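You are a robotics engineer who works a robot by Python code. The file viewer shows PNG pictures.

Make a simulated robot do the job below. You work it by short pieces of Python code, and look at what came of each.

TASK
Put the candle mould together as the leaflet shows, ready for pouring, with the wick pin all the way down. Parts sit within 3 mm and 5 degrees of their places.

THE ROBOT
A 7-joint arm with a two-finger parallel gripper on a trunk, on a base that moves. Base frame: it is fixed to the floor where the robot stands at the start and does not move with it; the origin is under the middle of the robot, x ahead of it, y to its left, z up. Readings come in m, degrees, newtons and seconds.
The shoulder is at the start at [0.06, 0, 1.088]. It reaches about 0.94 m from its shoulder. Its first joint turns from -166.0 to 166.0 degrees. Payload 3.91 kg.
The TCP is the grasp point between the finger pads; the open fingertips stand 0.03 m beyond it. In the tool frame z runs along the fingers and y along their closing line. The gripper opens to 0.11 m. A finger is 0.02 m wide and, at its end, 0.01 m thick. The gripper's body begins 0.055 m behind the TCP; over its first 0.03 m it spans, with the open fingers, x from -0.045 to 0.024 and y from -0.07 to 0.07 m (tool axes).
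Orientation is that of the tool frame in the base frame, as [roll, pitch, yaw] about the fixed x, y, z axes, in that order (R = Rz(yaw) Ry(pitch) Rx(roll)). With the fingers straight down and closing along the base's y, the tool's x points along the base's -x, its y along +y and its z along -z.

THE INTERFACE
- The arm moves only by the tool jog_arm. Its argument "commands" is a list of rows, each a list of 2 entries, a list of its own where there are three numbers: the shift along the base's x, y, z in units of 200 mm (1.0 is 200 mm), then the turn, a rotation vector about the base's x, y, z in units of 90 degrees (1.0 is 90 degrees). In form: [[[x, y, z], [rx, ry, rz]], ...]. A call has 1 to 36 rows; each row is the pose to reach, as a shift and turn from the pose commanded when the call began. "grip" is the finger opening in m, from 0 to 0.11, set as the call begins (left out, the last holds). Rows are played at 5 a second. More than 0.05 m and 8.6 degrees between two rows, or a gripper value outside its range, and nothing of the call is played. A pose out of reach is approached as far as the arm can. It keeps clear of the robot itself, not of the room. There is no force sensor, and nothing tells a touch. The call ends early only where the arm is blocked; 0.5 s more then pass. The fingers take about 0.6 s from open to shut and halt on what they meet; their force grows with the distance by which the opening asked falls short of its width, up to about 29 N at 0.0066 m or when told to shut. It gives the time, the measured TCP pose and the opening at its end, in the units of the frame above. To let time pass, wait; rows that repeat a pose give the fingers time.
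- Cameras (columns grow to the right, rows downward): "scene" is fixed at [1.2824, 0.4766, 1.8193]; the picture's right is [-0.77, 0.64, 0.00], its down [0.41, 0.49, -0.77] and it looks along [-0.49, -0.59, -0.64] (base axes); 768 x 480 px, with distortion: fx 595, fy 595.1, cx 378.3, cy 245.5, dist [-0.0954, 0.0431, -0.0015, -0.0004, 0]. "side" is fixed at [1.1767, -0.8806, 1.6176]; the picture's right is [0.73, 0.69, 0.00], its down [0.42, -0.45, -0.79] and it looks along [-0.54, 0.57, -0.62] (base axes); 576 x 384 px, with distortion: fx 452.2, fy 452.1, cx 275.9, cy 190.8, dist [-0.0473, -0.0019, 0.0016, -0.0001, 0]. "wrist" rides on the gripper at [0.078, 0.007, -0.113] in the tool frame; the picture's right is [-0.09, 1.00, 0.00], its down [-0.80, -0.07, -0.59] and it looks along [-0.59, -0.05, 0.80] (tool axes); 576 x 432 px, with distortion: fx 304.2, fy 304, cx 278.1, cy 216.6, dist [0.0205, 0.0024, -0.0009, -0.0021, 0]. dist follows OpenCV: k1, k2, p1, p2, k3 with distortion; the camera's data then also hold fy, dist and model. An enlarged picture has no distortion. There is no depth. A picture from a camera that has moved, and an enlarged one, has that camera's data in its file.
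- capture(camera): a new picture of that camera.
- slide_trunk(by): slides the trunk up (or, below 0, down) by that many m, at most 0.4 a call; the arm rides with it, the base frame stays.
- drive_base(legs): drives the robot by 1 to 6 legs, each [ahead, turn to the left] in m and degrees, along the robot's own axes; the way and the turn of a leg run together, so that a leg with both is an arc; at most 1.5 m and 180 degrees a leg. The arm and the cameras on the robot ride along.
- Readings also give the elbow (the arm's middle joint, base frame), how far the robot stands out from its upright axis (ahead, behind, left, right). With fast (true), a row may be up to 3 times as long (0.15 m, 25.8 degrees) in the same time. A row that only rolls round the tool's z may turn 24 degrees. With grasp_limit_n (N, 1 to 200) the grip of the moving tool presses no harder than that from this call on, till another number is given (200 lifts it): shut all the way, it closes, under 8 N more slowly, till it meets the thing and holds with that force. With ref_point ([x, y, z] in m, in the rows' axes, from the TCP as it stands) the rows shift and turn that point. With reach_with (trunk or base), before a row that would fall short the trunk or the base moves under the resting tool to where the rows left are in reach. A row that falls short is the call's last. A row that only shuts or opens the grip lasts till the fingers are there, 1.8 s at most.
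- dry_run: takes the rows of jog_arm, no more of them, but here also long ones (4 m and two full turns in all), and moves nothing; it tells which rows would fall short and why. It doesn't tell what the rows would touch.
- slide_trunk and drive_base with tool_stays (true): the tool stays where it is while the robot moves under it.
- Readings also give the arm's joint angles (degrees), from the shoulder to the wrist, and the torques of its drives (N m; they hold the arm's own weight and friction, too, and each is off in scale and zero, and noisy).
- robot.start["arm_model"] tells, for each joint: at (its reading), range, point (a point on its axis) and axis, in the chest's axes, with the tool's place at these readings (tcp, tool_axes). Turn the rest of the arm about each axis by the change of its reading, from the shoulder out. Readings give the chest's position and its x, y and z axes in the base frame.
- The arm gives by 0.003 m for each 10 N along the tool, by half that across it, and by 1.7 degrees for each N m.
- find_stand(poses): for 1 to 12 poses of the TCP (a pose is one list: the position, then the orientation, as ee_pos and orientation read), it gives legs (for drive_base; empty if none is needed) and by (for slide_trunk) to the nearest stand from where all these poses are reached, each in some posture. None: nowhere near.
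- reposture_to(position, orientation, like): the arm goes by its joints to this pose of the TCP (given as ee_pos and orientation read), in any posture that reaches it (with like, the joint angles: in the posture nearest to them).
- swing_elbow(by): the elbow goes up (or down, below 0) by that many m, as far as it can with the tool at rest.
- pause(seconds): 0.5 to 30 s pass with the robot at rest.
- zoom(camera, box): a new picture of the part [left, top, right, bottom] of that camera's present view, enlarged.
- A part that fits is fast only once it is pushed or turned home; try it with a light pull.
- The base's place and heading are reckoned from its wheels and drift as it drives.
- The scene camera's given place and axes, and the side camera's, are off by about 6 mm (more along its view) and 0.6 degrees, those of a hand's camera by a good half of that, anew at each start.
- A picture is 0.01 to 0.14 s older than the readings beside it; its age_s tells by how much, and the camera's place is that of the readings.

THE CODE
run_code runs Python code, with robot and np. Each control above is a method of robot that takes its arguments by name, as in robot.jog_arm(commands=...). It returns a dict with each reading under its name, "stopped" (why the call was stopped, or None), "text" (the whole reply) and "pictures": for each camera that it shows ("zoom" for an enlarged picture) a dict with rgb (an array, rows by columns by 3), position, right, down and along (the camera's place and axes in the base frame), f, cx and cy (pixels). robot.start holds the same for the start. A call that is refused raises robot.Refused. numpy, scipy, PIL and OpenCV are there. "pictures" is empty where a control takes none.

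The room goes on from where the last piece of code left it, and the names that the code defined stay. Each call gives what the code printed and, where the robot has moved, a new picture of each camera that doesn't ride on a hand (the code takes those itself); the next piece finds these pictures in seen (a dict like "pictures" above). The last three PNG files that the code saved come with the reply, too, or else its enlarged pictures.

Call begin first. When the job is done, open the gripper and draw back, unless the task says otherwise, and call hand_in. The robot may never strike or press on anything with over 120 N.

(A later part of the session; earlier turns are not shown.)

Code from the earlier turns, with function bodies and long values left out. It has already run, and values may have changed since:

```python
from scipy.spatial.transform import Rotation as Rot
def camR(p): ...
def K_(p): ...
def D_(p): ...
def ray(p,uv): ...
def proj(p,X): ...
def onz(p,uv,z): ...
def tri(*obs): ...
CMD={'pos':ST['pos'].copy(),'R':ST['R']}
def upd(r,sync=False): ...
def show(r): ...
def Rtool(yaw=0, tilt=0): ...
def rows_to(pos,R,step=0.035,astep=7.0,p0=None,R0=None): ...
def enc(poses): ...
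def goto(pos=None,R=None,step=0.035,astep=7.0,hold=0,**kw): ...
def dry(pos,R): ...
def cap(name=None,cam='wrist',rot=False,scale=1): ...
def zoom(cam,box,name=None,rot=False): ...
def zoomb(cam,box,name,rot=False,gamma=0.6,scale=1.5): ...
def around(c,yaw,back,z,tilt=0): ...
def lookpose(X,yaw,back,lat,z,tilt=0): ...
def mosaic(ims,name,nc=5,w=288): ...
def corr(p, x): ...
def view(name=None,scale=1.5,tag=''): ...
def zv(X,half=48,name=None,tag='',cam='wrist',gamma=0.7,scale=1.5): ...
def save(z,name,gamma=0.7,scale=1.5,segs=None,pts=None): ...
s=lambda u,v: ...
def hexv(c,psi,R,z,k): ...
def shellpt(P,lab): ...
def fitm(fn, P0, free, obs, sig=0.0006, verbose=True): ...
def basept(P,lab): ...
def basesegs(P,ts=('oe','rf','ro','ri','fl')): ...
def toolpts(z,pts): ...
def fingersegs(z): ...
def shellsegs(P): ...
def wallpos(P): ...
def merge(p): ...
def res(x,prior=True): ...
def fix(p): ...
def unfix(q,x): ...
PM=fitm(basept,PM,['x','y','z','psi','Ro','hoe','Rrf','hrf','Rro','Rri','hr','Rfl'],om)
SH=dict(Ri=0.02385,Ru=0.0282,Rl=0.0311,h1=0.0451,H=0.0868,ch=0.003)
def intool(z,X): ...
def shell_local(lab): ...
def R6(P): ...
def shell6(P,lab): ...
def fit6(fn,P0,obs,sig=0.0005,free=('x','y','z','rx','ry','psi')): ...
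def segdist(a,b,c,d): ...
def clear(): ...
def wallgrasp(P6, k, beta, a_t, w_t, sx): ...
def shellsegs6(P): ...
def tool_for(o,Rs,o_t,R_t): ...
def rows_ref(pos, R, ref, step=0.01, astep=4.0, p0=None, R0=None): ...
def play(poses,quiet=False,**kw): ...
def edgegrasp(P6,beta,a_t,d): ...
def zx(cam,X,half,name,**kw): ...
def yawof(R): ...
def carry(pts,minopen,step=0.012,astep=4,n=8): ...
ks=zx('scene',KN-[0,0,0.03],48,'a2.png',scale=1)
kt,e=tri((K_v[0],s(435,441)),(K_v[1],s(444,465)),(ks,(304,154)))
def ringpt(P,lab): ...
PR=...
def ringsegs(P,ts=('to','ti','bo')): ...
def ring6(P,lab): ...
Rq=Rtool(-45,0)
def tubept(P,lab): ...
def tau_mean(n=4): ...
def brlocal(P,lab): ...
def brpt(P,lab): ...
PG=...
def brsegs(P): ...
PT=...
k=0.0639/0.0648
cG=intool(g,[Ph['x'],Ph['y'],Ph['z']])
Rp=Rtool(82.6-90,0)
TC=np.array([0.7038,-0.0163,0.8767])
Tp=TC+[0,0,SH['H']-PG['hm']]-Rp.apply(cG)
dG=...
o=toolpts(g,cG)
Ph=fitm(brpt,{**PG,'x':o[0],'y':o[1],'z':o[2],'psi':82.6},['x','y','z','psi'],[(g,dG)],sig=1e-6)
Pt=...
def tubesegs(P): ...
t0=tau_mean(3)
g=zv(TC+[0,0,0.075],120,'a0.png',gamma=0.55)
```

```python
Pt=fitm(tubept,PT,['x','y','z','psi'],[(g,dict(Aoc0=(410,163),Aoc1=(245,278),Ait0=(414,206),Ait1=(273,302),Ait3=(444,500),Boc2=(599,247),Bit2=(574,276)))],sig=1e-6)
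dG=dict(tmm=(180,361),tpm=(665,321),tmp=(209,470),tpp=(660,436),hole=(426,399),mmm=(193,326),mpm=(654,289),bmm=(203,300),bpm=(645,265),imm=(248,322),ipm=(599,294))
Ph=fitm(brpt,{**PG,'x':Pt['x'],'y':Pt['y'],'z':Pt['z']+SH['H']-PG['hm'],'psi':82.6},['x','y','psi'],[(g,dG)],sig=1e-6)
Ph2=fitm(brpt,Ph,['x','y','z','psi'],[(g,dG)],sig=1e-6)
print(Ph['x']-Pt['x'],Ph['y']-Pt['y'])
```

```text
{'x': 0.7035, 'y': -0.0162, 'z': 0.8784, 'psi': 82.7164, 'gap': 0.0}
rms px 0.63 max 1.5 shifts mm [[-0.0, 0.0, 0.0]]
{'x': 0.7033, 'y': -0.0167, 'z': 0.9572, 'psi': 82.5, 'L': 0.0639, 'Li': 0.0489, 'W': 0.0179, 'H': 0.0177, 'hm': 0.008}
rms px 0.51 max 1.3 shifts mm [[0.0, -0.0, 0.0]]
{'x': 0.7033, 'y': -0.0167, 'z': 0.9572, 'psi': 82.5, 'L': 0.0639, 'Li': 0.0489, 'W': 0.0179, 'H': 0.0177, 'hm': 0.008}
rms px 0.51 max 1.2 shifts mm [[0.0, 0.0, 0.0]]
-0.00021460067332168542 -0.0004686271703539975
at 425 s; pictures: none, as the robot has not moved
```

```python
goto(CMD['pos']+[0,0,0.0006],grip=0.070,hold=2,quiet=True)
goto(grip=0.085,hold=1,quiet=True)
goto(CMD['pos']+[0,0,0.04],step=0.01,quiet=True)
goto([PM['x']-0.005,PM['y'],1.06],step=0.012,hold=2,quiet=True)
gm=zv([PM['x'],PM['y'],PM['z']+0.05],95,'a0.png',gamma=0.5)
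goto([0.70,-0.10,1.11],Rtool(-30,0),step=0.03,quiet=True); clear()
goto([0.68,-0.58,1.10],step=0.03,quiet=True); clear()
goto([kt[0],kt[1],1.07],Rtool(-7,0),step=0.025,quiet=True,grip=0.04)
goto([kt[0],kt[1],1.035],step=0.012,hold=2)
g=zv(kt-[0,0,0.03],80,'a1.png'); print(g['tcp'])
kd=zx('side',kt-[0,0,0.03],48,'a2.png',scale=1.5)
```

```text
. 426.0 [0.7046, -0.0168, 0.9893] open 0.0693 q [-37.2, 56.0, -19.9, 66.6, 18.8, 60.3, 26.3]
  . 426.8 [0.7046, -0.0166, 0.9893] open 0.0857 q [-37.2, 56.0, -19.9, 66.5, 18.8, 60.3, 26.3]
  . 428.1 [0.7046, -0.0159, 1.0293] open 0.0857 q [-37.3, 53.2, -20.3, 65.1, 17.8, 64.4, 27.0]
  . 429.1 [0.6967, -0.0168, 1.0602] open 0.0857 q [-38.0, 50.2, -20.7, 65.9, 17.0, 66.7, 27.5]
  . 430.4 [0.6999, -0.1018, 1.1096] open 0.0857 q [-35.7, 42.5, -26.6, 73.5, 18.7, 68.3, 41.0]
  leaflet clearance: forearm 0.225 hand 0.155 cam 0.136
  . 434.4 [0.6784, -0.5794, 1.1001] open 0.0857 q [8.3, 41.3, -30.0, 78.7, 21.0, 65.4, -8.3]
  leaflet clearance: forearm 0.234 hand 0.192 cam 0.147
  . 436.3 [0.6151, -0.7344, 1.07] open 0.04 q [28.2, 46.7, -24.9, 72.2, 19.7, 65.4, -44.7]
t 437.3 pos [0.6155, -0.7345, 1.0364] ori [180.0, -0.1, 172.8] open 0.04 stop None 
  q [28.6, 49.0, -24.0, 73.8, 20.4, 61.4, -45.1] tau [-1.22, -22.71, -2.78, -6.26, -0.03, -0.01, 0.1] elbow [0.4076, -0.4881, 1.3769] chest [0.0768, -0.3385, 1.1531]
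[ 0.6161 -0.7339  1.0355]
at 437 s; pictures: scene, side, a0.png, a1.png, a2.png
```

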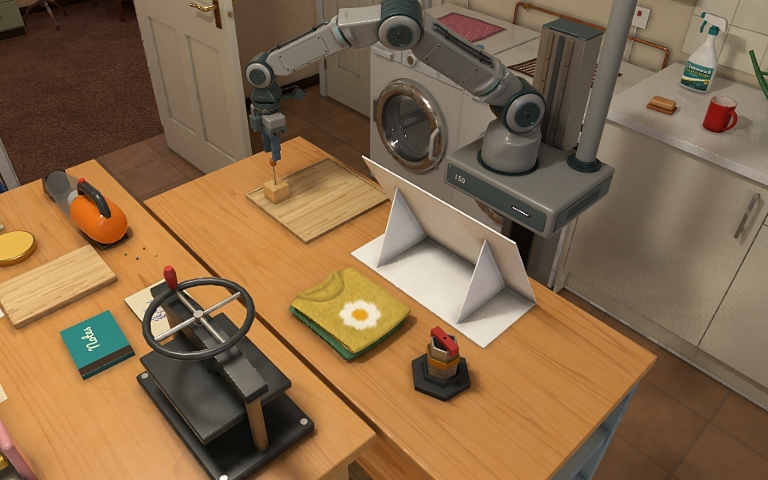

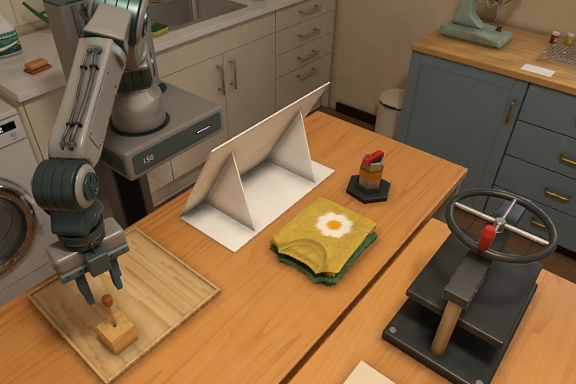

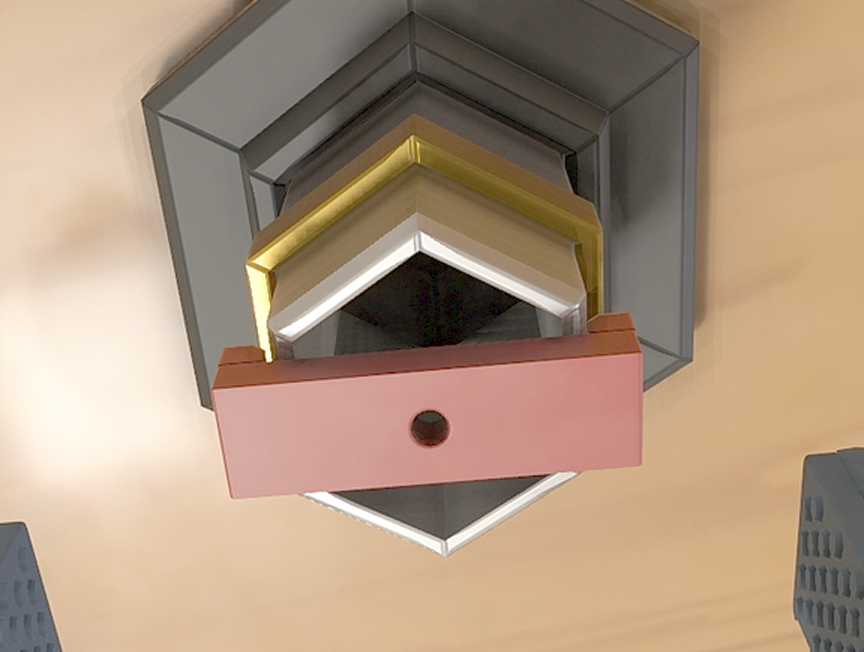

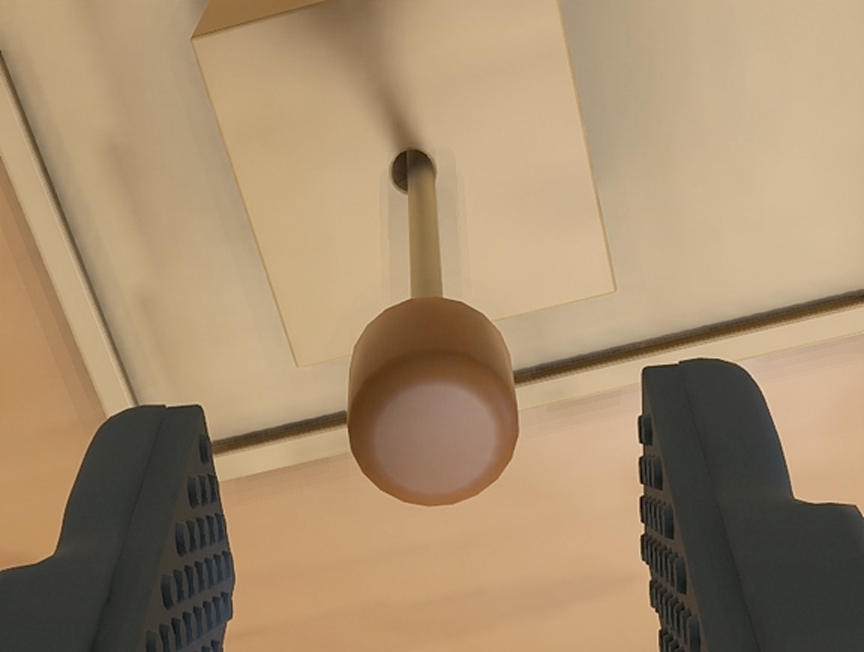

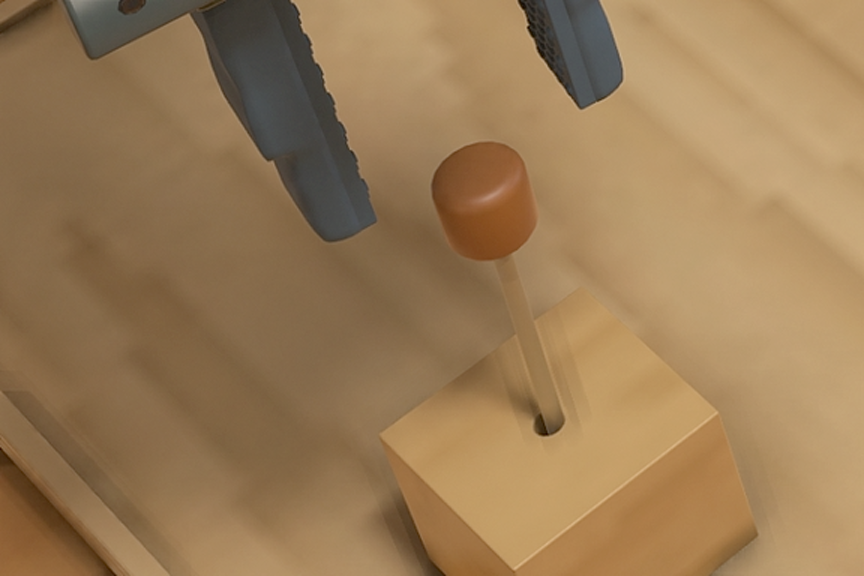

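```python
hb=onz(g,s(413,171),0.9145); k2=onz(g,s(434,436),0.9946); print(hb,k2,intool(g,hb),intool(g,k2))
print('knob bottom',tri((ks,(307,197)),(kd,s(494,228)),(g,s(431,368))), 'top',tri((ks,(304,154)),(kd,s(478,175)),(g,s(434,436))))
dt=intool(g,hb)*[0.4,0.85,0]+intool(g,k2)*[0.6,0.15,0]; d=g['Rt'].apply(dt); d[2]=0.9946-0.0145+0.03-g['tcp'][2]; print(d)
goto(CMD['pos']+d,step=0.006,hold=1)
goto(grip=0.026,hold=1,quiet=True)
goto(grip=0.020,hold=2,quiet=True)
goto(grip=0.0,hold=3,quiet=True)
g=zv(kt-[0,0,0.03],80,'a0.png')
goto(CMD['pos']+[0,0,0.02],step=0.003,quiet=True)
goto(CMD['pos']+[0,0,0.045],step=0.006,hold=1,quiet=True)
g=zv(toolpts(view(),[0,0,0.06]),80,'a1.png')
ps=zx('scene',toolpts(g,[0,0,0.08]),56,'a2.png',scale=1.3)
```

```text
[ 0.6146 -0.7366  0.9145] [ 0.617  -0.7337  0.9946] [ 0.0009 -0.0028  0.121 ] [-0.001   0.0003  0.0409]
knob bottom (array([ 0.6175, -0.7345,  0.978 ]), [0.0007244036537016988, 0.0001916851138139314, 0.0006940024621273464]) top (array([ 0.6175, -0.7339,  0.9946]), [0.0006018663535666316, 0.0005176957562336137, 0.0004680198058779752])
[-0.0001 -0.0024 -0.0254]
t 438.6 pos [0.6171, -0.7389, 1.0086] ori [180.0, -0.1, 172.7] open 0.04 stop None 
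  q [29.2, 51.2, -23.2, 73.9, 20.9, 59.0, -45.5] tau [-0.93, -22.97, -2.5, -6.0, 0.02, -0.02, 0.09] elbow [0.4145, -0.493, 1.3652] chest [0.0772, -0.3386, 1.1531]
  . 439.4 [0.617, -0.7388, 1.0087] open 0.0259 q [29.2, 51.2, -23.1, 74.0, 20.8, 59.0, -46.0]
  . 440.4 [0.617, -0.7388, 1.0087] open 0.0195 q [29.2, 51.2, -23.1, 73.9, 20.8, 59.0, -46.0]
  . 441.8 [0.617, -0.7388, 1.0087] open 0.0163 q [29.2, 51.2, -23.1, 73.9, 20.8, 59.0, -46.0]
  . 443.5 [0.6162, -0.7378, 1.0289] open 0.0163 q [29.1, 49.6, -23.4, 73.5, 20.1, 61.0, -45.6]
  . 445.5 [0.616, -0.7371, 1.0742] open 0.0163 q [29.0, 46.7, -24.0, 71.2, 18.8, 66.0, -44.6]
at 446 s; pictures: scene, side, a0.png, a1.png, a2.png
```

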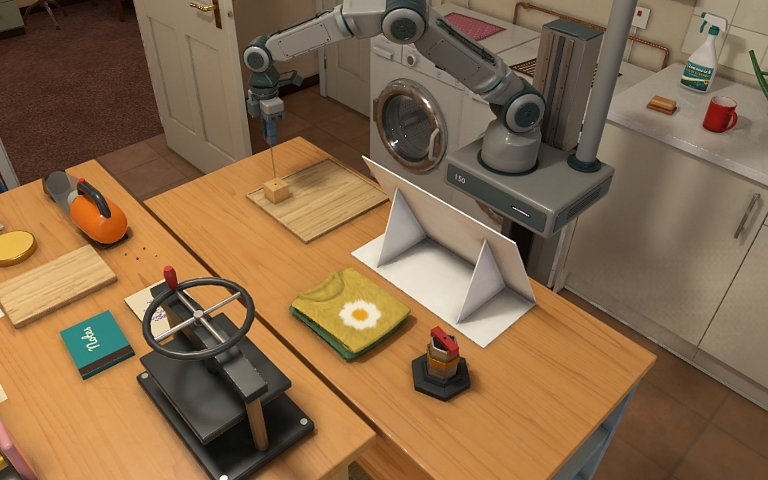

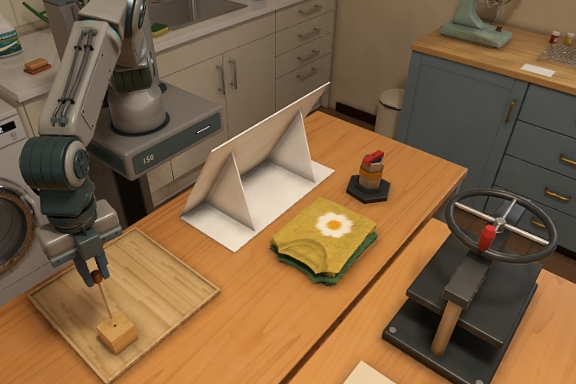

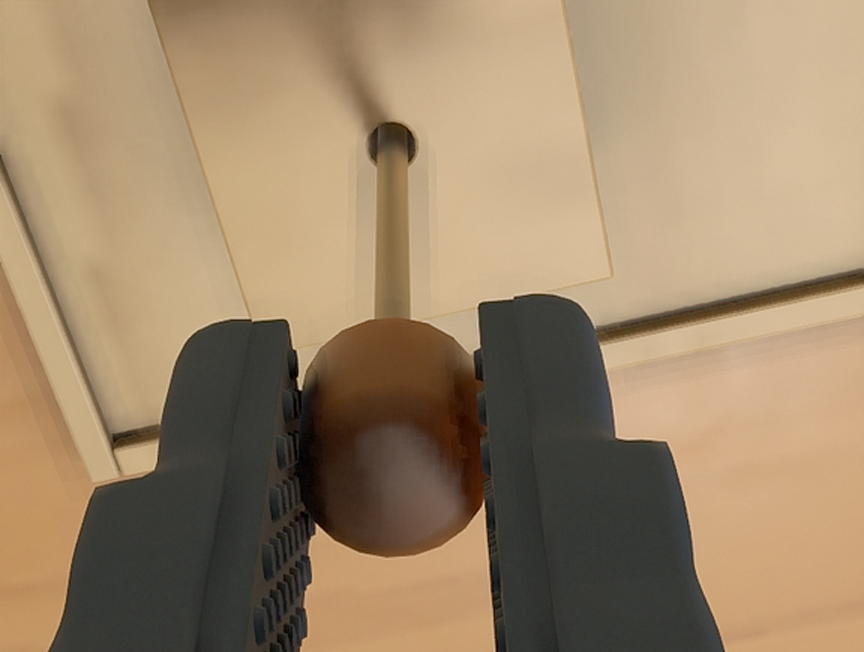

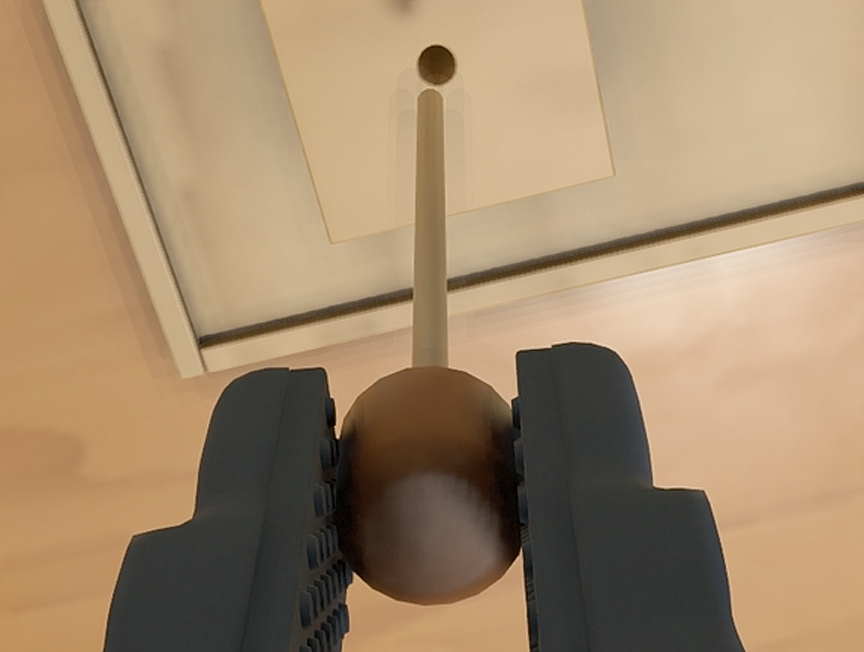

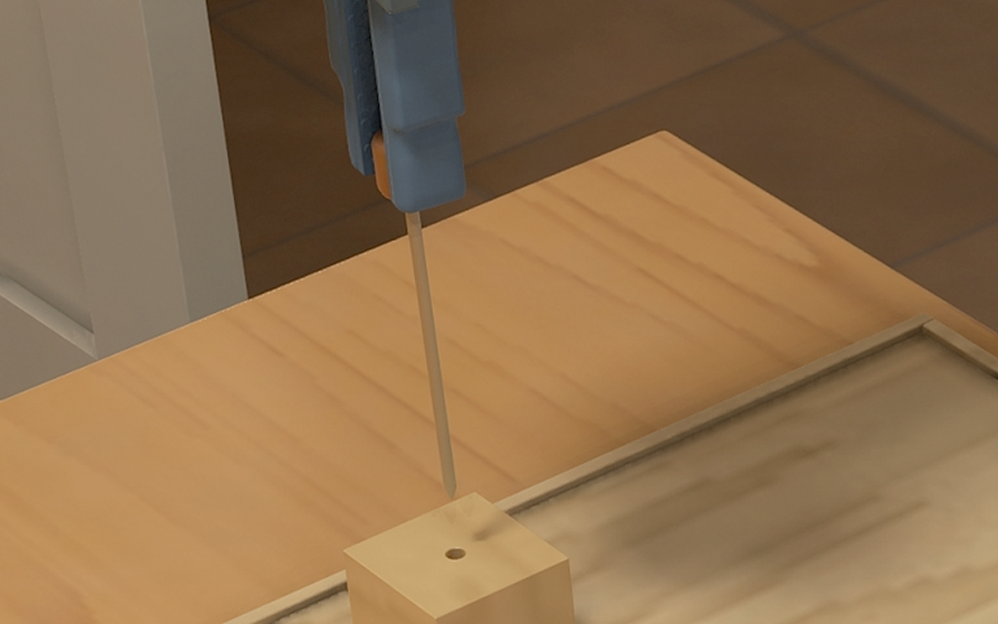

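```python
s13=lambda u,v:((u+0.5)/1.3-0.5,(v+0.5)/1.3-0.5)
tp,e=tri((ps,s13(452,499)),(g,s(430,92))); print(tp,e,intool(g,tp)); cP=intool(g,tp)
Pbr=fitm(brpt,{**PG,'x':0.7035,'y':-0.0165,'z':0.957,'psi':82.6},['x','y','z','psi'],[(gm,dict(tmm=(212,390),tpm=(642,352),tmp=(232,499),tpp=(641,464),hole=(430,428),mmm=(218,366),mpm=(635,329),bmm=(224,348),bpm=(629,313),imm=(266,362),ipm=(586,333)))],sig=1e-6)
Pt=fitm(tubept,PT,['x','y','z','psi'],[(gm,dict(Aoc0=(417,212),Aoc1=(268,321),Ait0=(420,250),Ait3=(445,541),Boc2=(585,292),Bit2=(562,319),Ait1=(293,342)))],sig=1e-6)
HB=np.array([0.7036,-0.0164,0.9748])
carry([([0.63,-0.66,1.085],None),([0.70,-0.56,1.085],Rq),([0.705,-0.35,1.085],None),([0.705,-0.17,1.085],None),([0.705,-0.10,1.14],Rp)],0.012,step=0.015,n=10)
Tp=HB-Rp.apply(cP); print(Tp)
carry([(Tp+[0,0,0.025],None),(Tp+[0,0,0.010],None)],0.012,step=0.01)
goto(hold=1)
g=zv(HB+[0,0,0.02],80,'a0.png',gamma=0.6)
ps=zx('scene',HB+[0,0,0.045],52,'a1.png',scale=1.5,gamma=0.7); pd=zx('side',HB+[0,0,0.045],48,'a2.png',scale=1.5,gamma=0.7)
```

```text
[ 0.6141 -0.7378  0.9327] [0.00041692078019229595, 0.0004169207801921196] [ 0.0017 -0.0006  0.1413]
{'x': 0.7033, 'y': -0.0164, 'z': 0.9566, 'psi': 82.6764, 'L': 0.0639, 'Li': 0.0489, 'W': 0.0179, 'H': 0.0177, 'hm': 0.008}
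rms px 0.45 max 1.0 shifts mm [[-0.0, -0.0, 0.0]]
{'x': 0.7038, 'y': -0.016, 'z': 0.8769, 'psi': 82.5457, 'gap': 0.0}
rms px 0.64 max 1.7 shifts mm [[-0.0, 0.0, -0.0]]
  . 447.2 [0.6292, -0.6603, 1.083] open 0.0163 q [19.8, 40.8, -25.7, 80.8, 18.5, 62.6, -39.2]
  leaflet clearance: forearm 0.258 hand 0.243 cam 0.229
  . 449.6 [0.6993, -0.56, 1.0842] open 0.0163 q [5.0, 44.8, -32.7, 76.3, 24.3, 66.1, 7.4]
  leaflet clearance: forearm 0.217 hand 0.191 cam 0.134
  . 452.0 [0.7026, -0.4214, 1.0852] open 0.0163 q [-10.5, 40.1, -33.2, 85.1, 23.3, 62.1, 19.6]
  . 453.3 [0.7033, -0.3506, 1.0848] open 0.0163 q [-17.4, 39.2, -32.5, 86.3, 22.6, 61.4, 27.0]
  leaflet clearance: forearm 0.210 hand 0.145 cam 0.122
  . 455.7 [0.7032, -0.2017, 1.0852] open 0.0163 q [-31.0, 41.5, -32.0, 82.2, 23.0, 63.3, 42.3]
  . 456.7 [0.7039, -0.1701, 1.0848] open 0.0163 q [-33.1, 42.4, -31.5, 80.2, 23.0, 64.1, 45.5]
  leaflet clearance: forearm 0.210 hand 0.155 cam 0.131
  . 459.0 [0.7044, -0.0995, 1.1391] open 0.0163 q [-33.0, 41.2, -23.0, 69.6, 15.6, 72.1, 20.4]
  leaflet clearance: forearm 0.249 hand 0.160 cam 0.153
[ 0.7054 -0.016   1.1161]
  . 461.0 [0.705, -0.025, 1.141] open 0.0163 q [-37.3, 47.3, -23.4, 58.1, 17.2, 77.7, 27.2]
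  . 461.6 [0.7055, -0.0164, 1.1407] open 0.0163 q [-37.6, 48.1, -23.2, 56.4, 17.3, 78.4, 28.1]
  leaflet clearance: forearm 0.239 hand 0.166 cam 0.158
  . 462.3 [0.7039, -0.0157, 1.1256] open 0.0163 q [-37.8, 48.6, -22.9, 58.1, 17.4, 76.3, 27.9]
  leaflet clearance: forearm 0.229 hand 0.163 cam 0.145
t 462.8 pos [0.7039, -0.0158, 1.126] ori [-180.0, 0.1, 172.5] open 0.0163 stop None 
  q [-37.8, 48.5, -22.9, 58.1, 17.4, 76.3, 27.9] tau [-0.68, -23.42, -1.99, -7.41, 0.03, 0.06, 0.08] elbow [0.3815, -0.1495, 1.3804] chest [0.0766, -0.3382, 1.1525]
at 463 s; pictures: scene, side, a0.png, a1.png, a2.png
```

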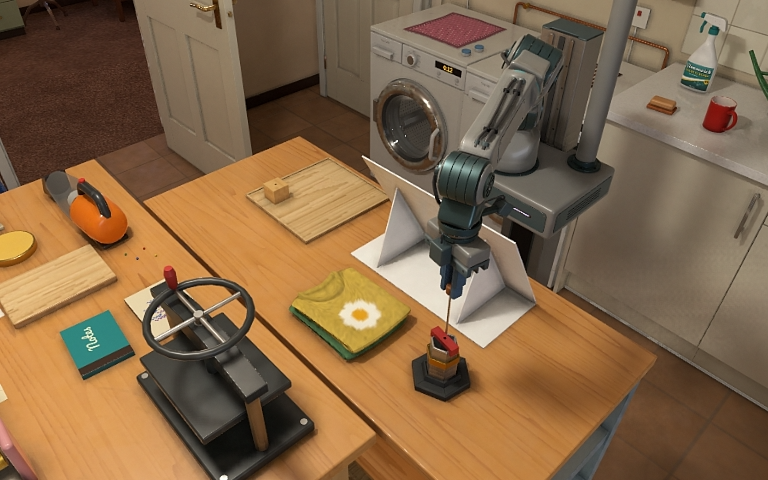

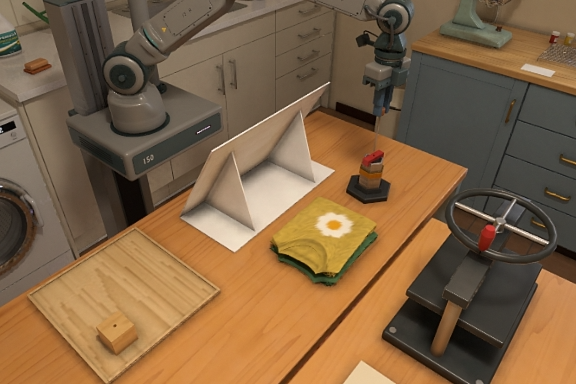

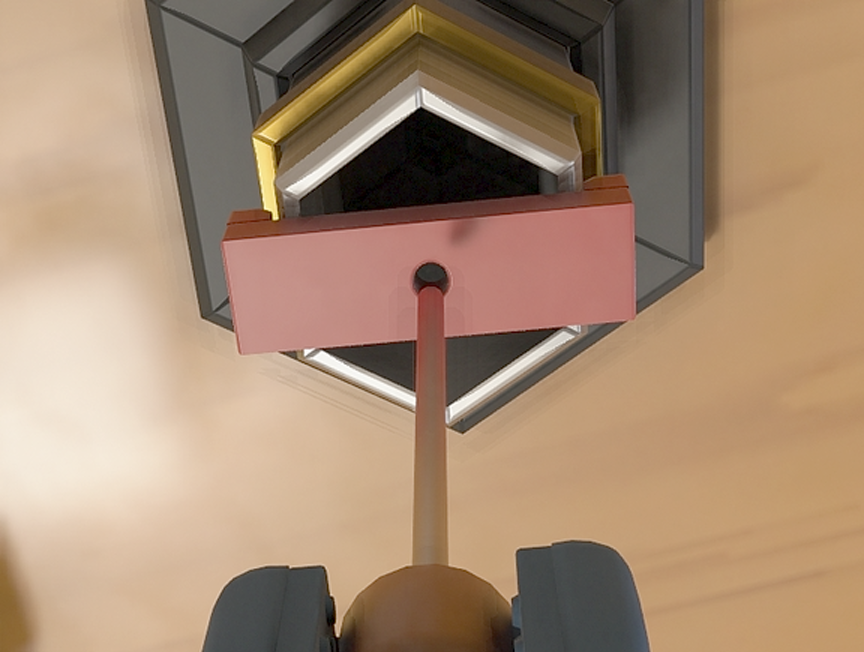

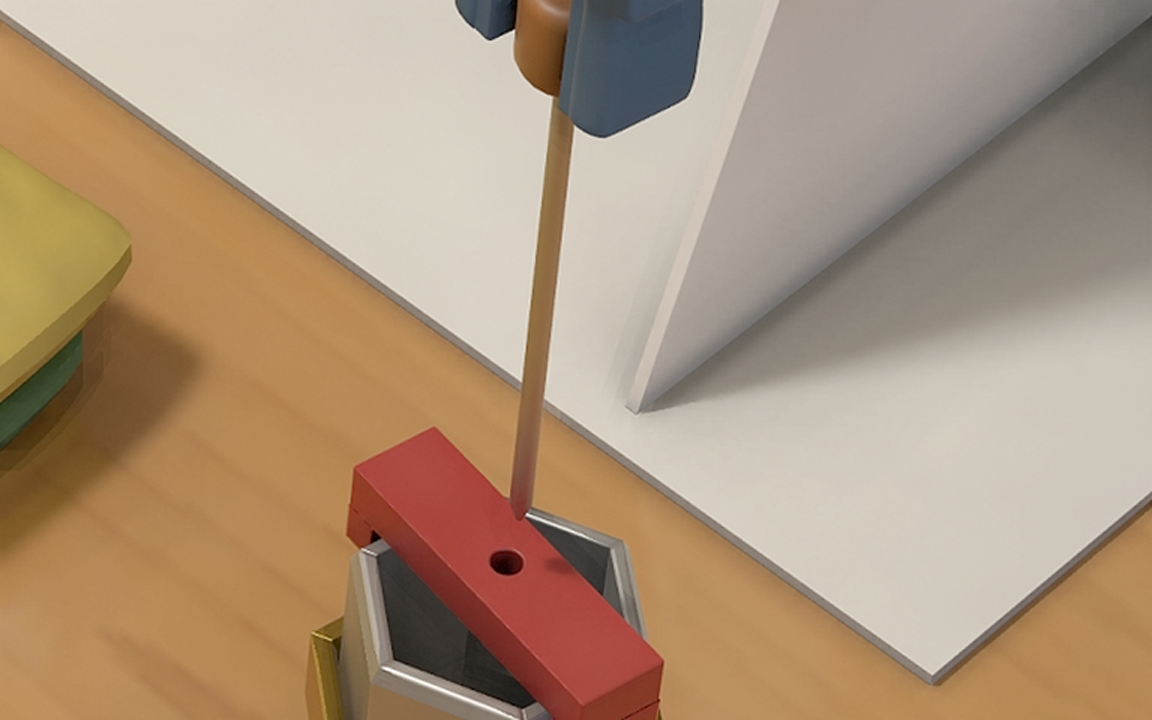

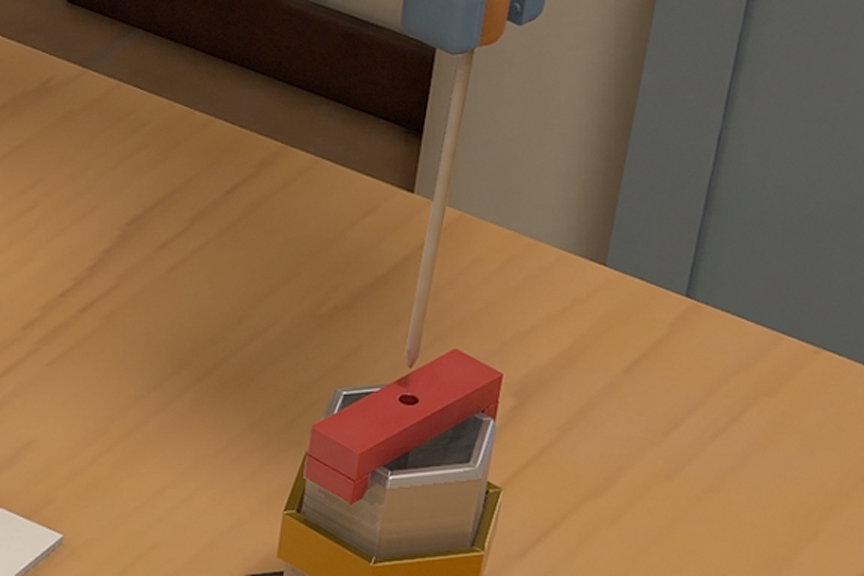

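```python
h,e=tri((ps,s(506.5,562)),(pd,s(408.5,399.5))); t,e2=tri((ps,s(520,520)),(pd,s(410,368))); print('hole',h,e,'tip',t,e2,'tip-hole',t-h)
def plane(p,a,b):
    o,d1=ray(p,s(*a)); _,d2=ray(p,s(*b)); n=np.cross(d1,d2); return n/np.linalg.norm(n)
N=np.array([plane(ps,(521.5,495),(561.5,130)),plane(pd,(414,345),(464,60)),plane(g,(430.3,300),(430.3,560))])
for sel in ([0,1],[0,1,2],[0,2],[1,2]):
    dv=np.linalg.svd(N[sel])[2][-1]; dv*=np.sign(dv[2]); print(sel,dv,np.degrees(dv[:2]))
hw=onz(g,s(430.5,278),0.9748); print('wrist: hole in tool',intool(g,hw),'tip in tool',cP, 'rod lateral at hole', N[2]@(hw-g['position']),N[2])
print(np.degrees((g['Rt']*Rp.inv()).as_rotvec()))
```

```text
hole [ 0.7043 -0.0169  0.975 ] [0.00024296639955334015, 0.00024296639955333354] tip [ 0.7029 -0.0164  0.9851] [0.00033220362336810235, 0.0003322036233682863] tip-hole [-0.0015  0.0006  0.01  ]
[0, 1] [0.0165 0.0007 0.9999] [0.9466 0.0408]
[0, 1, 2] [0.0166 0.0012 0.9999] [0.9525 0.0678]
[0, 2] [0.0174 0.0014 0.9998] [0.9951 0.0807]
[1, 2] [0.016  0.0017 0.9999] [0.9166 0.0984]
wrist: hole in tool [ 0.001  -0.0005  0.1511] tip in tool [ 0.0017 -0.0006  0.1413] rod lateral at hole -3.141342564967385e-05 [-0.2198 -0.9755  0.0052]
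[-0.0084 -0.0313 -0.1298]
at 463 s; pictures: none, as the robot has not moved
```

```python
Rn=Rot.from_rotvec(np.radians([0.07,-0.95,0]))*CMD['R']
Pn=CMD['pos']+CMD['R'].apply(cP)+[0.0014,-0.0004,-0.007]-Rn.apply(cP)
goto(Pn,Rn,step=0.002,hold=2)
g=zv(HB+[0,0,0.02],60,'a0.png',gamma=0.6)
ps=zx('scene',HB+[0,0,0.045],52,'a1.png',scale=1.5,gamma=0.7); pd=zx('side',HB+[0,0,0.045],48,'a2.png',scale=1.5,gamma=0.7)
```

```text
t 464.1 pos [0.7047, -0.0163, 1.1182] ori [179.9, 0.8, 172.5] open 0.0163 stop None 
  q [-38.1, 48.3, -23.0, 59.8, 17.3, 74.2, 27.8] tau [-0.33, -23.39, -2.25, -7.15, 0.04, 0.02, 0.05] elbow [0.3792, -0.1482, 1.3813] chest [0.0766, -0.3382, 1.1525]
at 464 s; pictures: scene, side, a0.png, a1.png, a2.png
```

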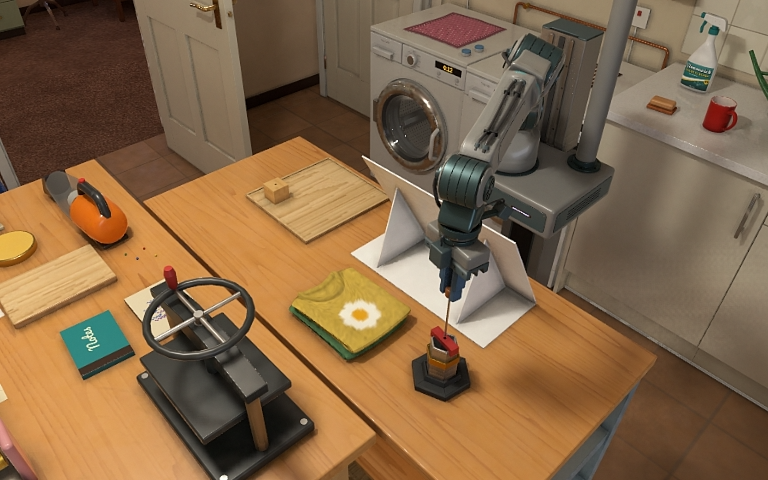

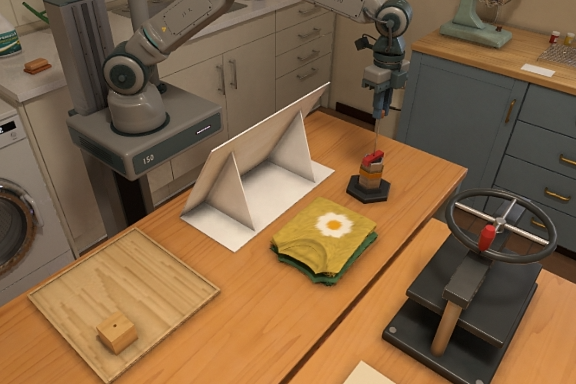

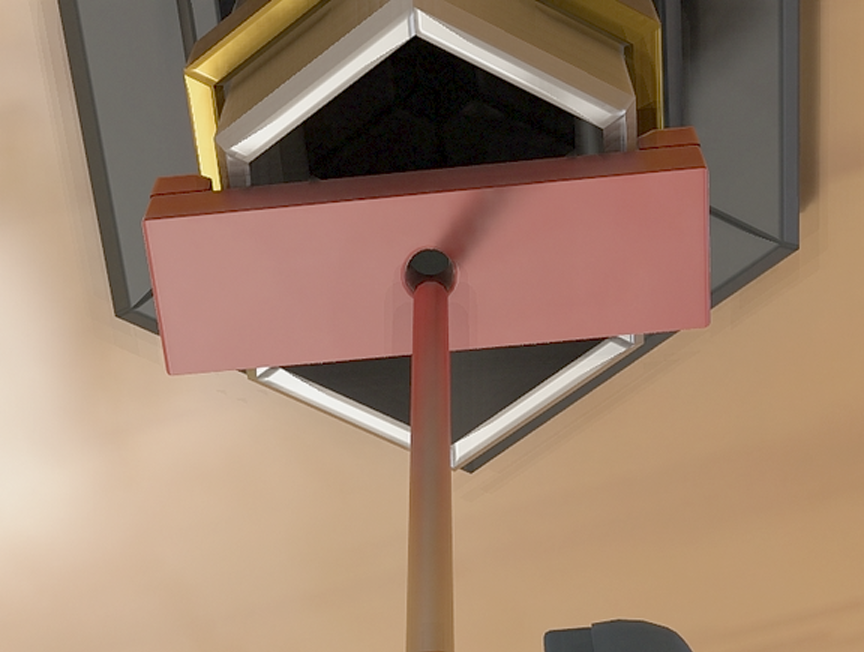

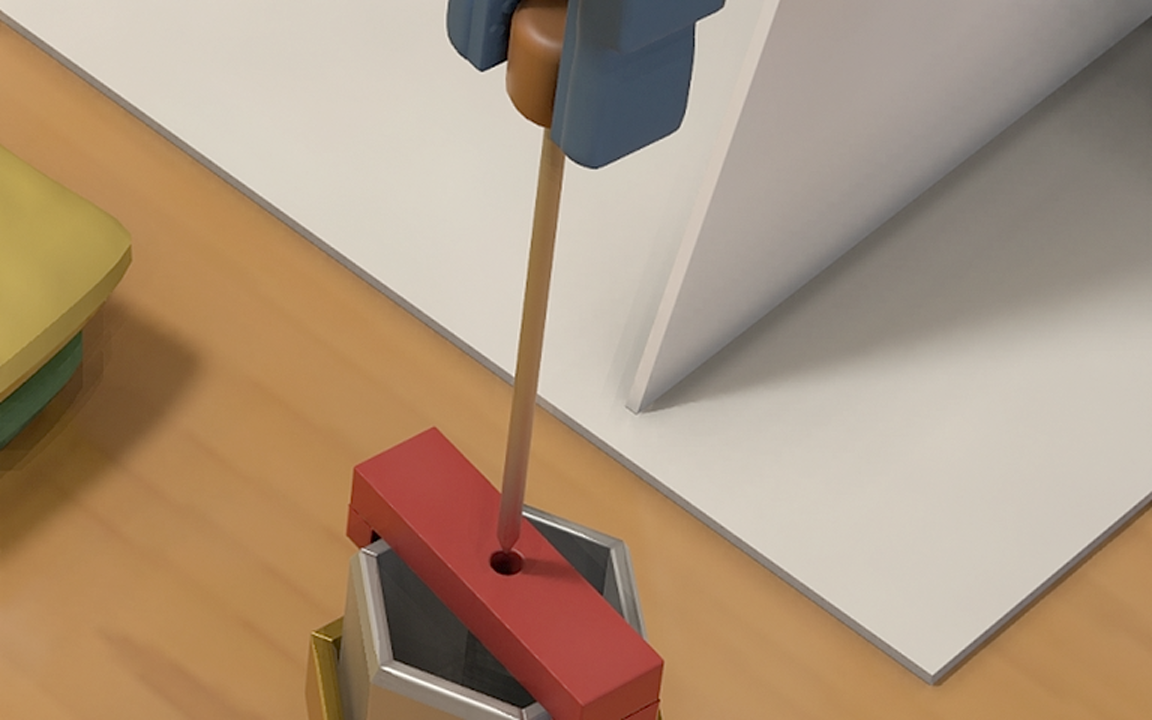

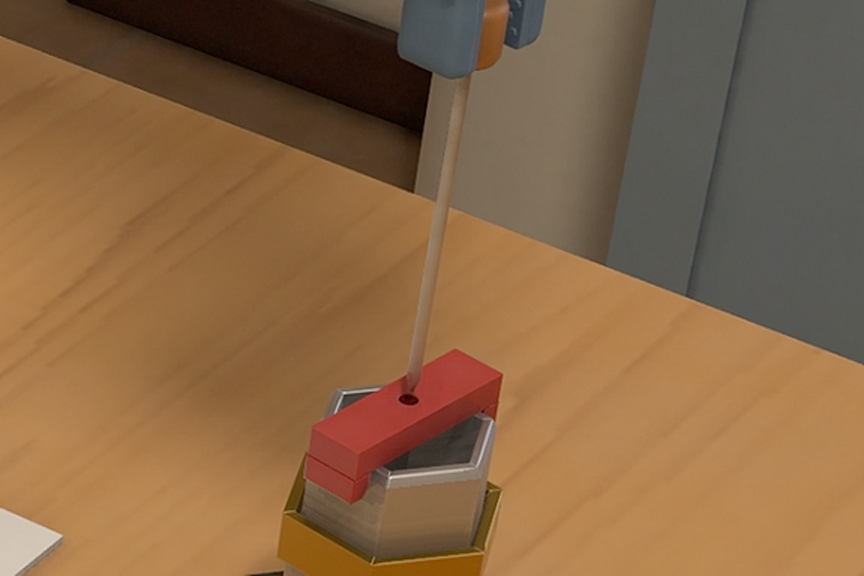

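```python
t,e2=tri((ps,s(506,554)),(pd,s(412,394))); print('tip-hole',t-h,e2)
N=np.array([plane(ps,(510,525),(553,150)),plane(pd,(415.5,370),(462,85)),plane(g,(430.5,300),(430.3,640))])
dv=np.linalg.svd(N)[2][-1]; dv*=np.sign(dv[2]); print(np.degrees(dv[:2]))
hw=onz(g,s(430.5,272),0.9748); print('lateral',N[2]@(hw-g['position']))
d=h-t; goto(CMD['pos']+[d[0]*0.8,d[1]*0.8,0],hold=1,quiet=True); t0=tau_mean(3); print(t0)
for dz in (0.004,0.004,0.004,0.007):
    r=goto(CMD['pos']+[0,0,-dz],step=0.0015,hold=1,quiet=True); t_=tau_mean(2); print('   cmd',CMD['pos'],t_)
    if t_[1]>t0[1]+1.2: break
g=zv(HB+[0,0,0.02],60,'a0.png',gamma=0.6)
ps=zx('scene',HB+[0,0,0.045],52,'a1.png',scale=1.5,gamma=0.7)
```

```text
tip-hole [0.0006 0.0001 0.0023] [0.0004384827096453997, 0.000438482709645433]
[ 0.3656 -0.0587]
lateral 1.88823756446395e-06
  . 464.6 [0.7029, -0.0174, 1.1192] open 0.0163 q [-38.2, 48.1, -23.0, 60.2, 17.3, 74.0, 27.7]
[ -0.5867 -23.18    -2.18    -7.1533  -0.0067   0.07     0.06  ]
  . 467.1 [0.7022, -0.0185, 1.1154] open 0.0163 q [-38.2, 48.3, -22.9, 60.4, 17.3, 73.7, 27.7]
   cmd [ 0.7039 -0.0166  1.1151] [ -0.65  -23.205  -2.075  -7.145   0.015   0.07    0.06 ]
  . 468.9 [0.7025, -0.0164, 1.1107] open 0.0163 q [-38.2, 48.3, -22.9, 61.0, 17.3, 73.0, 27.6]
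   cmd [ 0.7039 -0.0166  1.1111] [ -0.735 -23.29   -2.28   -7.035   0.      0.03    0.105]
  . 470.8 [0.7042, -0.0176, 1.1076] open 0.0163 q [-38.2, 48.5, -22.8, 61.3, 17.4, 72.5, 27.6]
   cmd [ 0.7039 -0.0166  1.1071] [ -0.45  -22.92   -2.255  -7.235  -0.005   0.02    0.095]
  . 473.1 [0.7022, -0.0175, 1.0993] open 0.0163 q [-38.3, 48.8, -22.6, 61.9, 17.4, 71.6, 27.5]
   cmd [ 0.7039 -0.0166  1.1001] [ -0.635 -23.14   -2.14   -7.075   0.015   0.045   0.07 ]
at 474 s; pictures: scene, side, a0.png, a1.png
```

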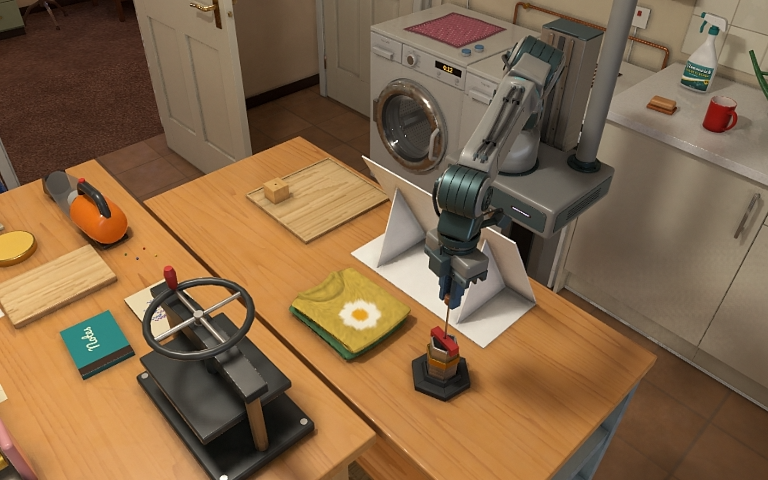

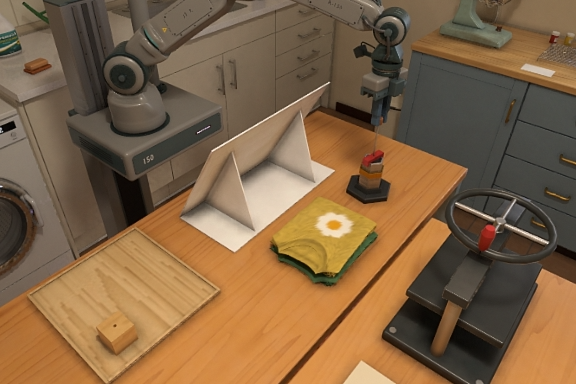

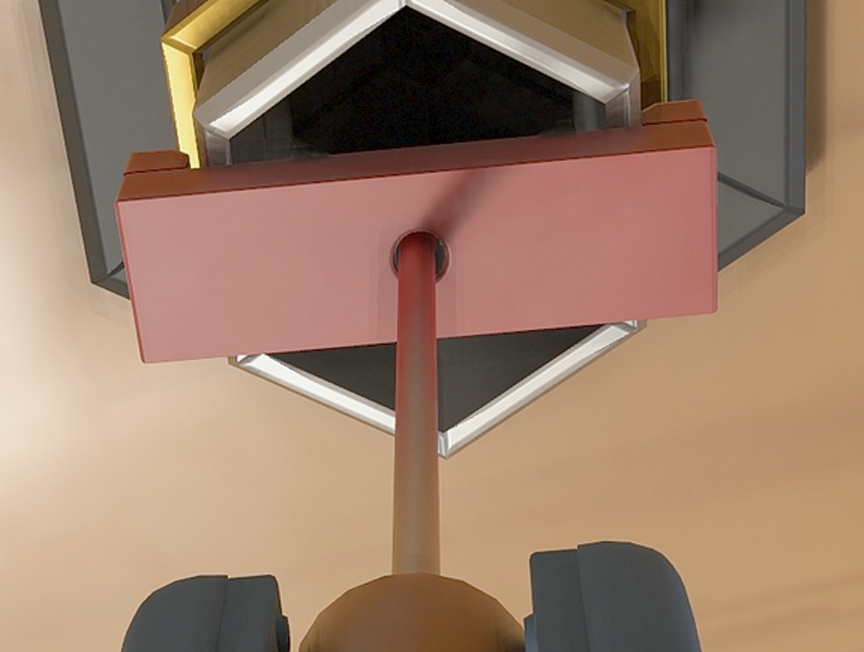

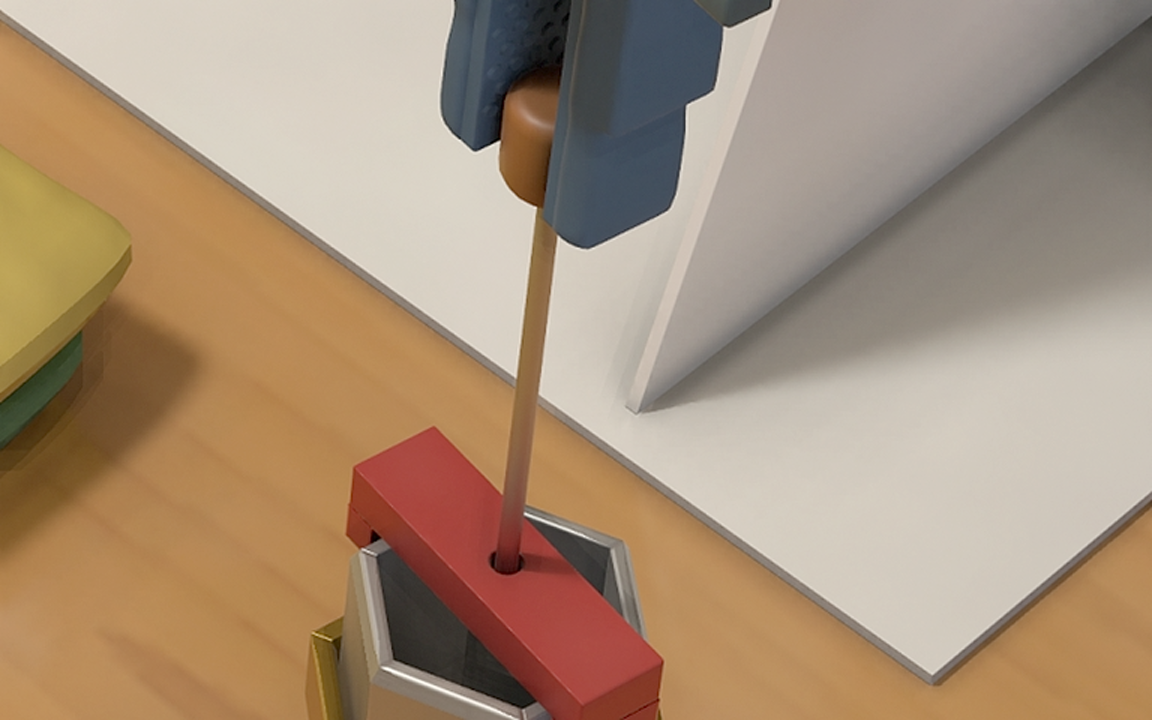

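```python
goto(CMD['pos']+[0.0002,0.0003,-0.025],step=0.003,quiet=True)
goto(CMD['pos']+[0,0,-0.025],step=0.003,quiet=True)
goto([CMD['pos'][0],CMD['pos'][1],1.027],step=0.003,hold=1,quiet=True); t0=tau_mean(3); print(t0)
gq=zv(HB+[0,0,0.0],60,'a2.png',gamma=0.6)
for dz in (0.004,0.003,0.003,0.003,0.002,0.002,0.001,0.001,0.001,0.001,0.001):
    r=goto(CMD['pos']+[0,0,-dz],step=0.001,hold=1,quiet=True); t_=tau_mean(2); v=view(); print('   cmd',CMD['pos'],v['tcp'],t_)
    if t_[1]>t0[1]+1.4: break
ps=zx('scene',HB+[0,0,0.0],48,'a1.png',scale=1.5,gamma=0.7); pd=zx('side',HB+[0,0,0.0],48,'a0.png',scale=1.8,gamma=0.7)
```

```text
. 476.2 [0.7027, -0.0171, 1.0737] open 0.0163 q [-38.3, 50.0, -22.1, 63.9, 17.7, 68.5, 27.2]
  . 478.3 [0.7036, -0.0167, 1.0506] open 0.0163 q [-38.1, 51.4, -21.6, 65.3, 18.0, 65.7, 26.9]
  . 480.2 [0.703, -0.0164, 1.0275] open 0.0163 q [-37.9, 53.0, -21.0, 66.3, 18.3, 63.2, 26.6]
[ -0.7767 -23.79    -2.29    -6.7167   0.0167   0.0433   0.08  ]
  . 483.0 [0.7028, -0.0152, 1.0229] open 0.0163 q [-37.9, 53.2, -20.9, 66.5, 18.4, 62.7, 26.6]
   cmd [ 0.7041 -0.0163  1.023 ] [ 0.703  -0.0158  1.0228] [ -0.64  -23.935  -2.19   -6.56   -0.005   0.055   0.075]
  . 485.0 [0.7029, -0.0169, 1.0185] open 0.0163 q [-37.9, 53.4, -20.9, 66.7, 18.4, 62.3, 26.5]
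   cmd [ 0.7041 -0.0163  1.02  ] [ 0.7024 -0.0164  1.0189] [ -0.75  -23.69   -2.305  -6.82   -0.005   0.045   0.08 ]
  . 487.0 [0.7035, -0.0184, 1.016] open 0.0163 q [-37.9, 53.6, -20.8, 66.8, 18.5, 62.0, 26.5]
   cmd [ 0.7041 -0.0163  1.017 ] [ 0.7033 -0.0179  1.0163] [ -0.785 -23.925  -2.25   -6.65    0.005   0.03    0.085]
  . 489.0 [0.7036, -0.0159, 1.0134] open 0.0163 q [-37.8, 53.9, -20.7, 66.8, 18.5, 61.7, 26.5]
   cmd [ 0.7041 -0.0163  1.014 ] [ 0.7031 -0.0159  1.0137] [ -0.63  -23.94   -2.225  -6.775   0.005   0.06    0.06 ]
  . 490.9 [0.7048, -0.0166, 1.0126] open 0.0163 q [-37.8, 53.9, -20.7, 66.8, 18.5, 61.6, 26.5]
   cmd [ 0.7041 -0.0163  1.012 ] [ 0.7038 -0.0159  1.0123] [ -0.7   -23.895  -2.235  -6.635   0.005   0.065   0.07 ]
  . 492.8 [0.7037, -0.0169, 1.008] open 0.0163 q [-37.8, 54.2, -20.6, 66.8, 18.6, 61.4, 26.5]
   cmd [ 0.7041 -0.0163  1.01  ] [ 0.7034 -0.0169  1.0087] [ -0.66  -23.925  -2.3    -6.745   0.      0.06    0.075]
  . 494.3 [0.7037, -0.0164, 1.008] open 0.0163 q [-37.8, 54.3, -20.6, 66.8, 18.6, 61.3, 26.5]
   cmd [ 0.7041 -0.0163  1.009 ] [ 0.704  -0.0162  1.0081] [ -0.755 -23.98   -2.135  -6.65    0.005   0.06    0.06 ]
  . 496.1 [0.7025, -0.0169, 1.008] open 0.0163 q [-37.8, 54.3, -20.6, 67.0, 18.6, 61.1, 26.4]
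   cmd [ 0.7041 -0.0163  1.008 ] [ 0.7032 -0.0172  1.0076] [ -0.645 -23.94   -2.28   -6.735   0.01    0.045   0.085]
  . 497.6 [0.7031, -0.0176, 1.0065] open 0.0163 q [-37.8, 54.4, -20.6, 67.0, 18.6, 61.0, 26.4]
   cmd [ 0.7041 -0.0163  1.007 ] [ 0.7035 -0.0168  1.0066] [ -0.695 -23.915  -2.315  -6.785  -0.015   0.04    0.075]
  . 499.3 [0.7027, -0.0181, 1.0065] open 0.0163 q [-37.8, 54.2, -20.5, 67.3, 18.6, 60.8, 26.4]
   cmd [ 0.7041 -0.0163  1.006 ] [ 0.7031 -0.0172  1.0065] [ -0.615 -21.96   -2.04   -5.79   -0.03    0.11    0.065]
at 500 s; pictures: scene, side, a2.png, a1.png, a0.png
```

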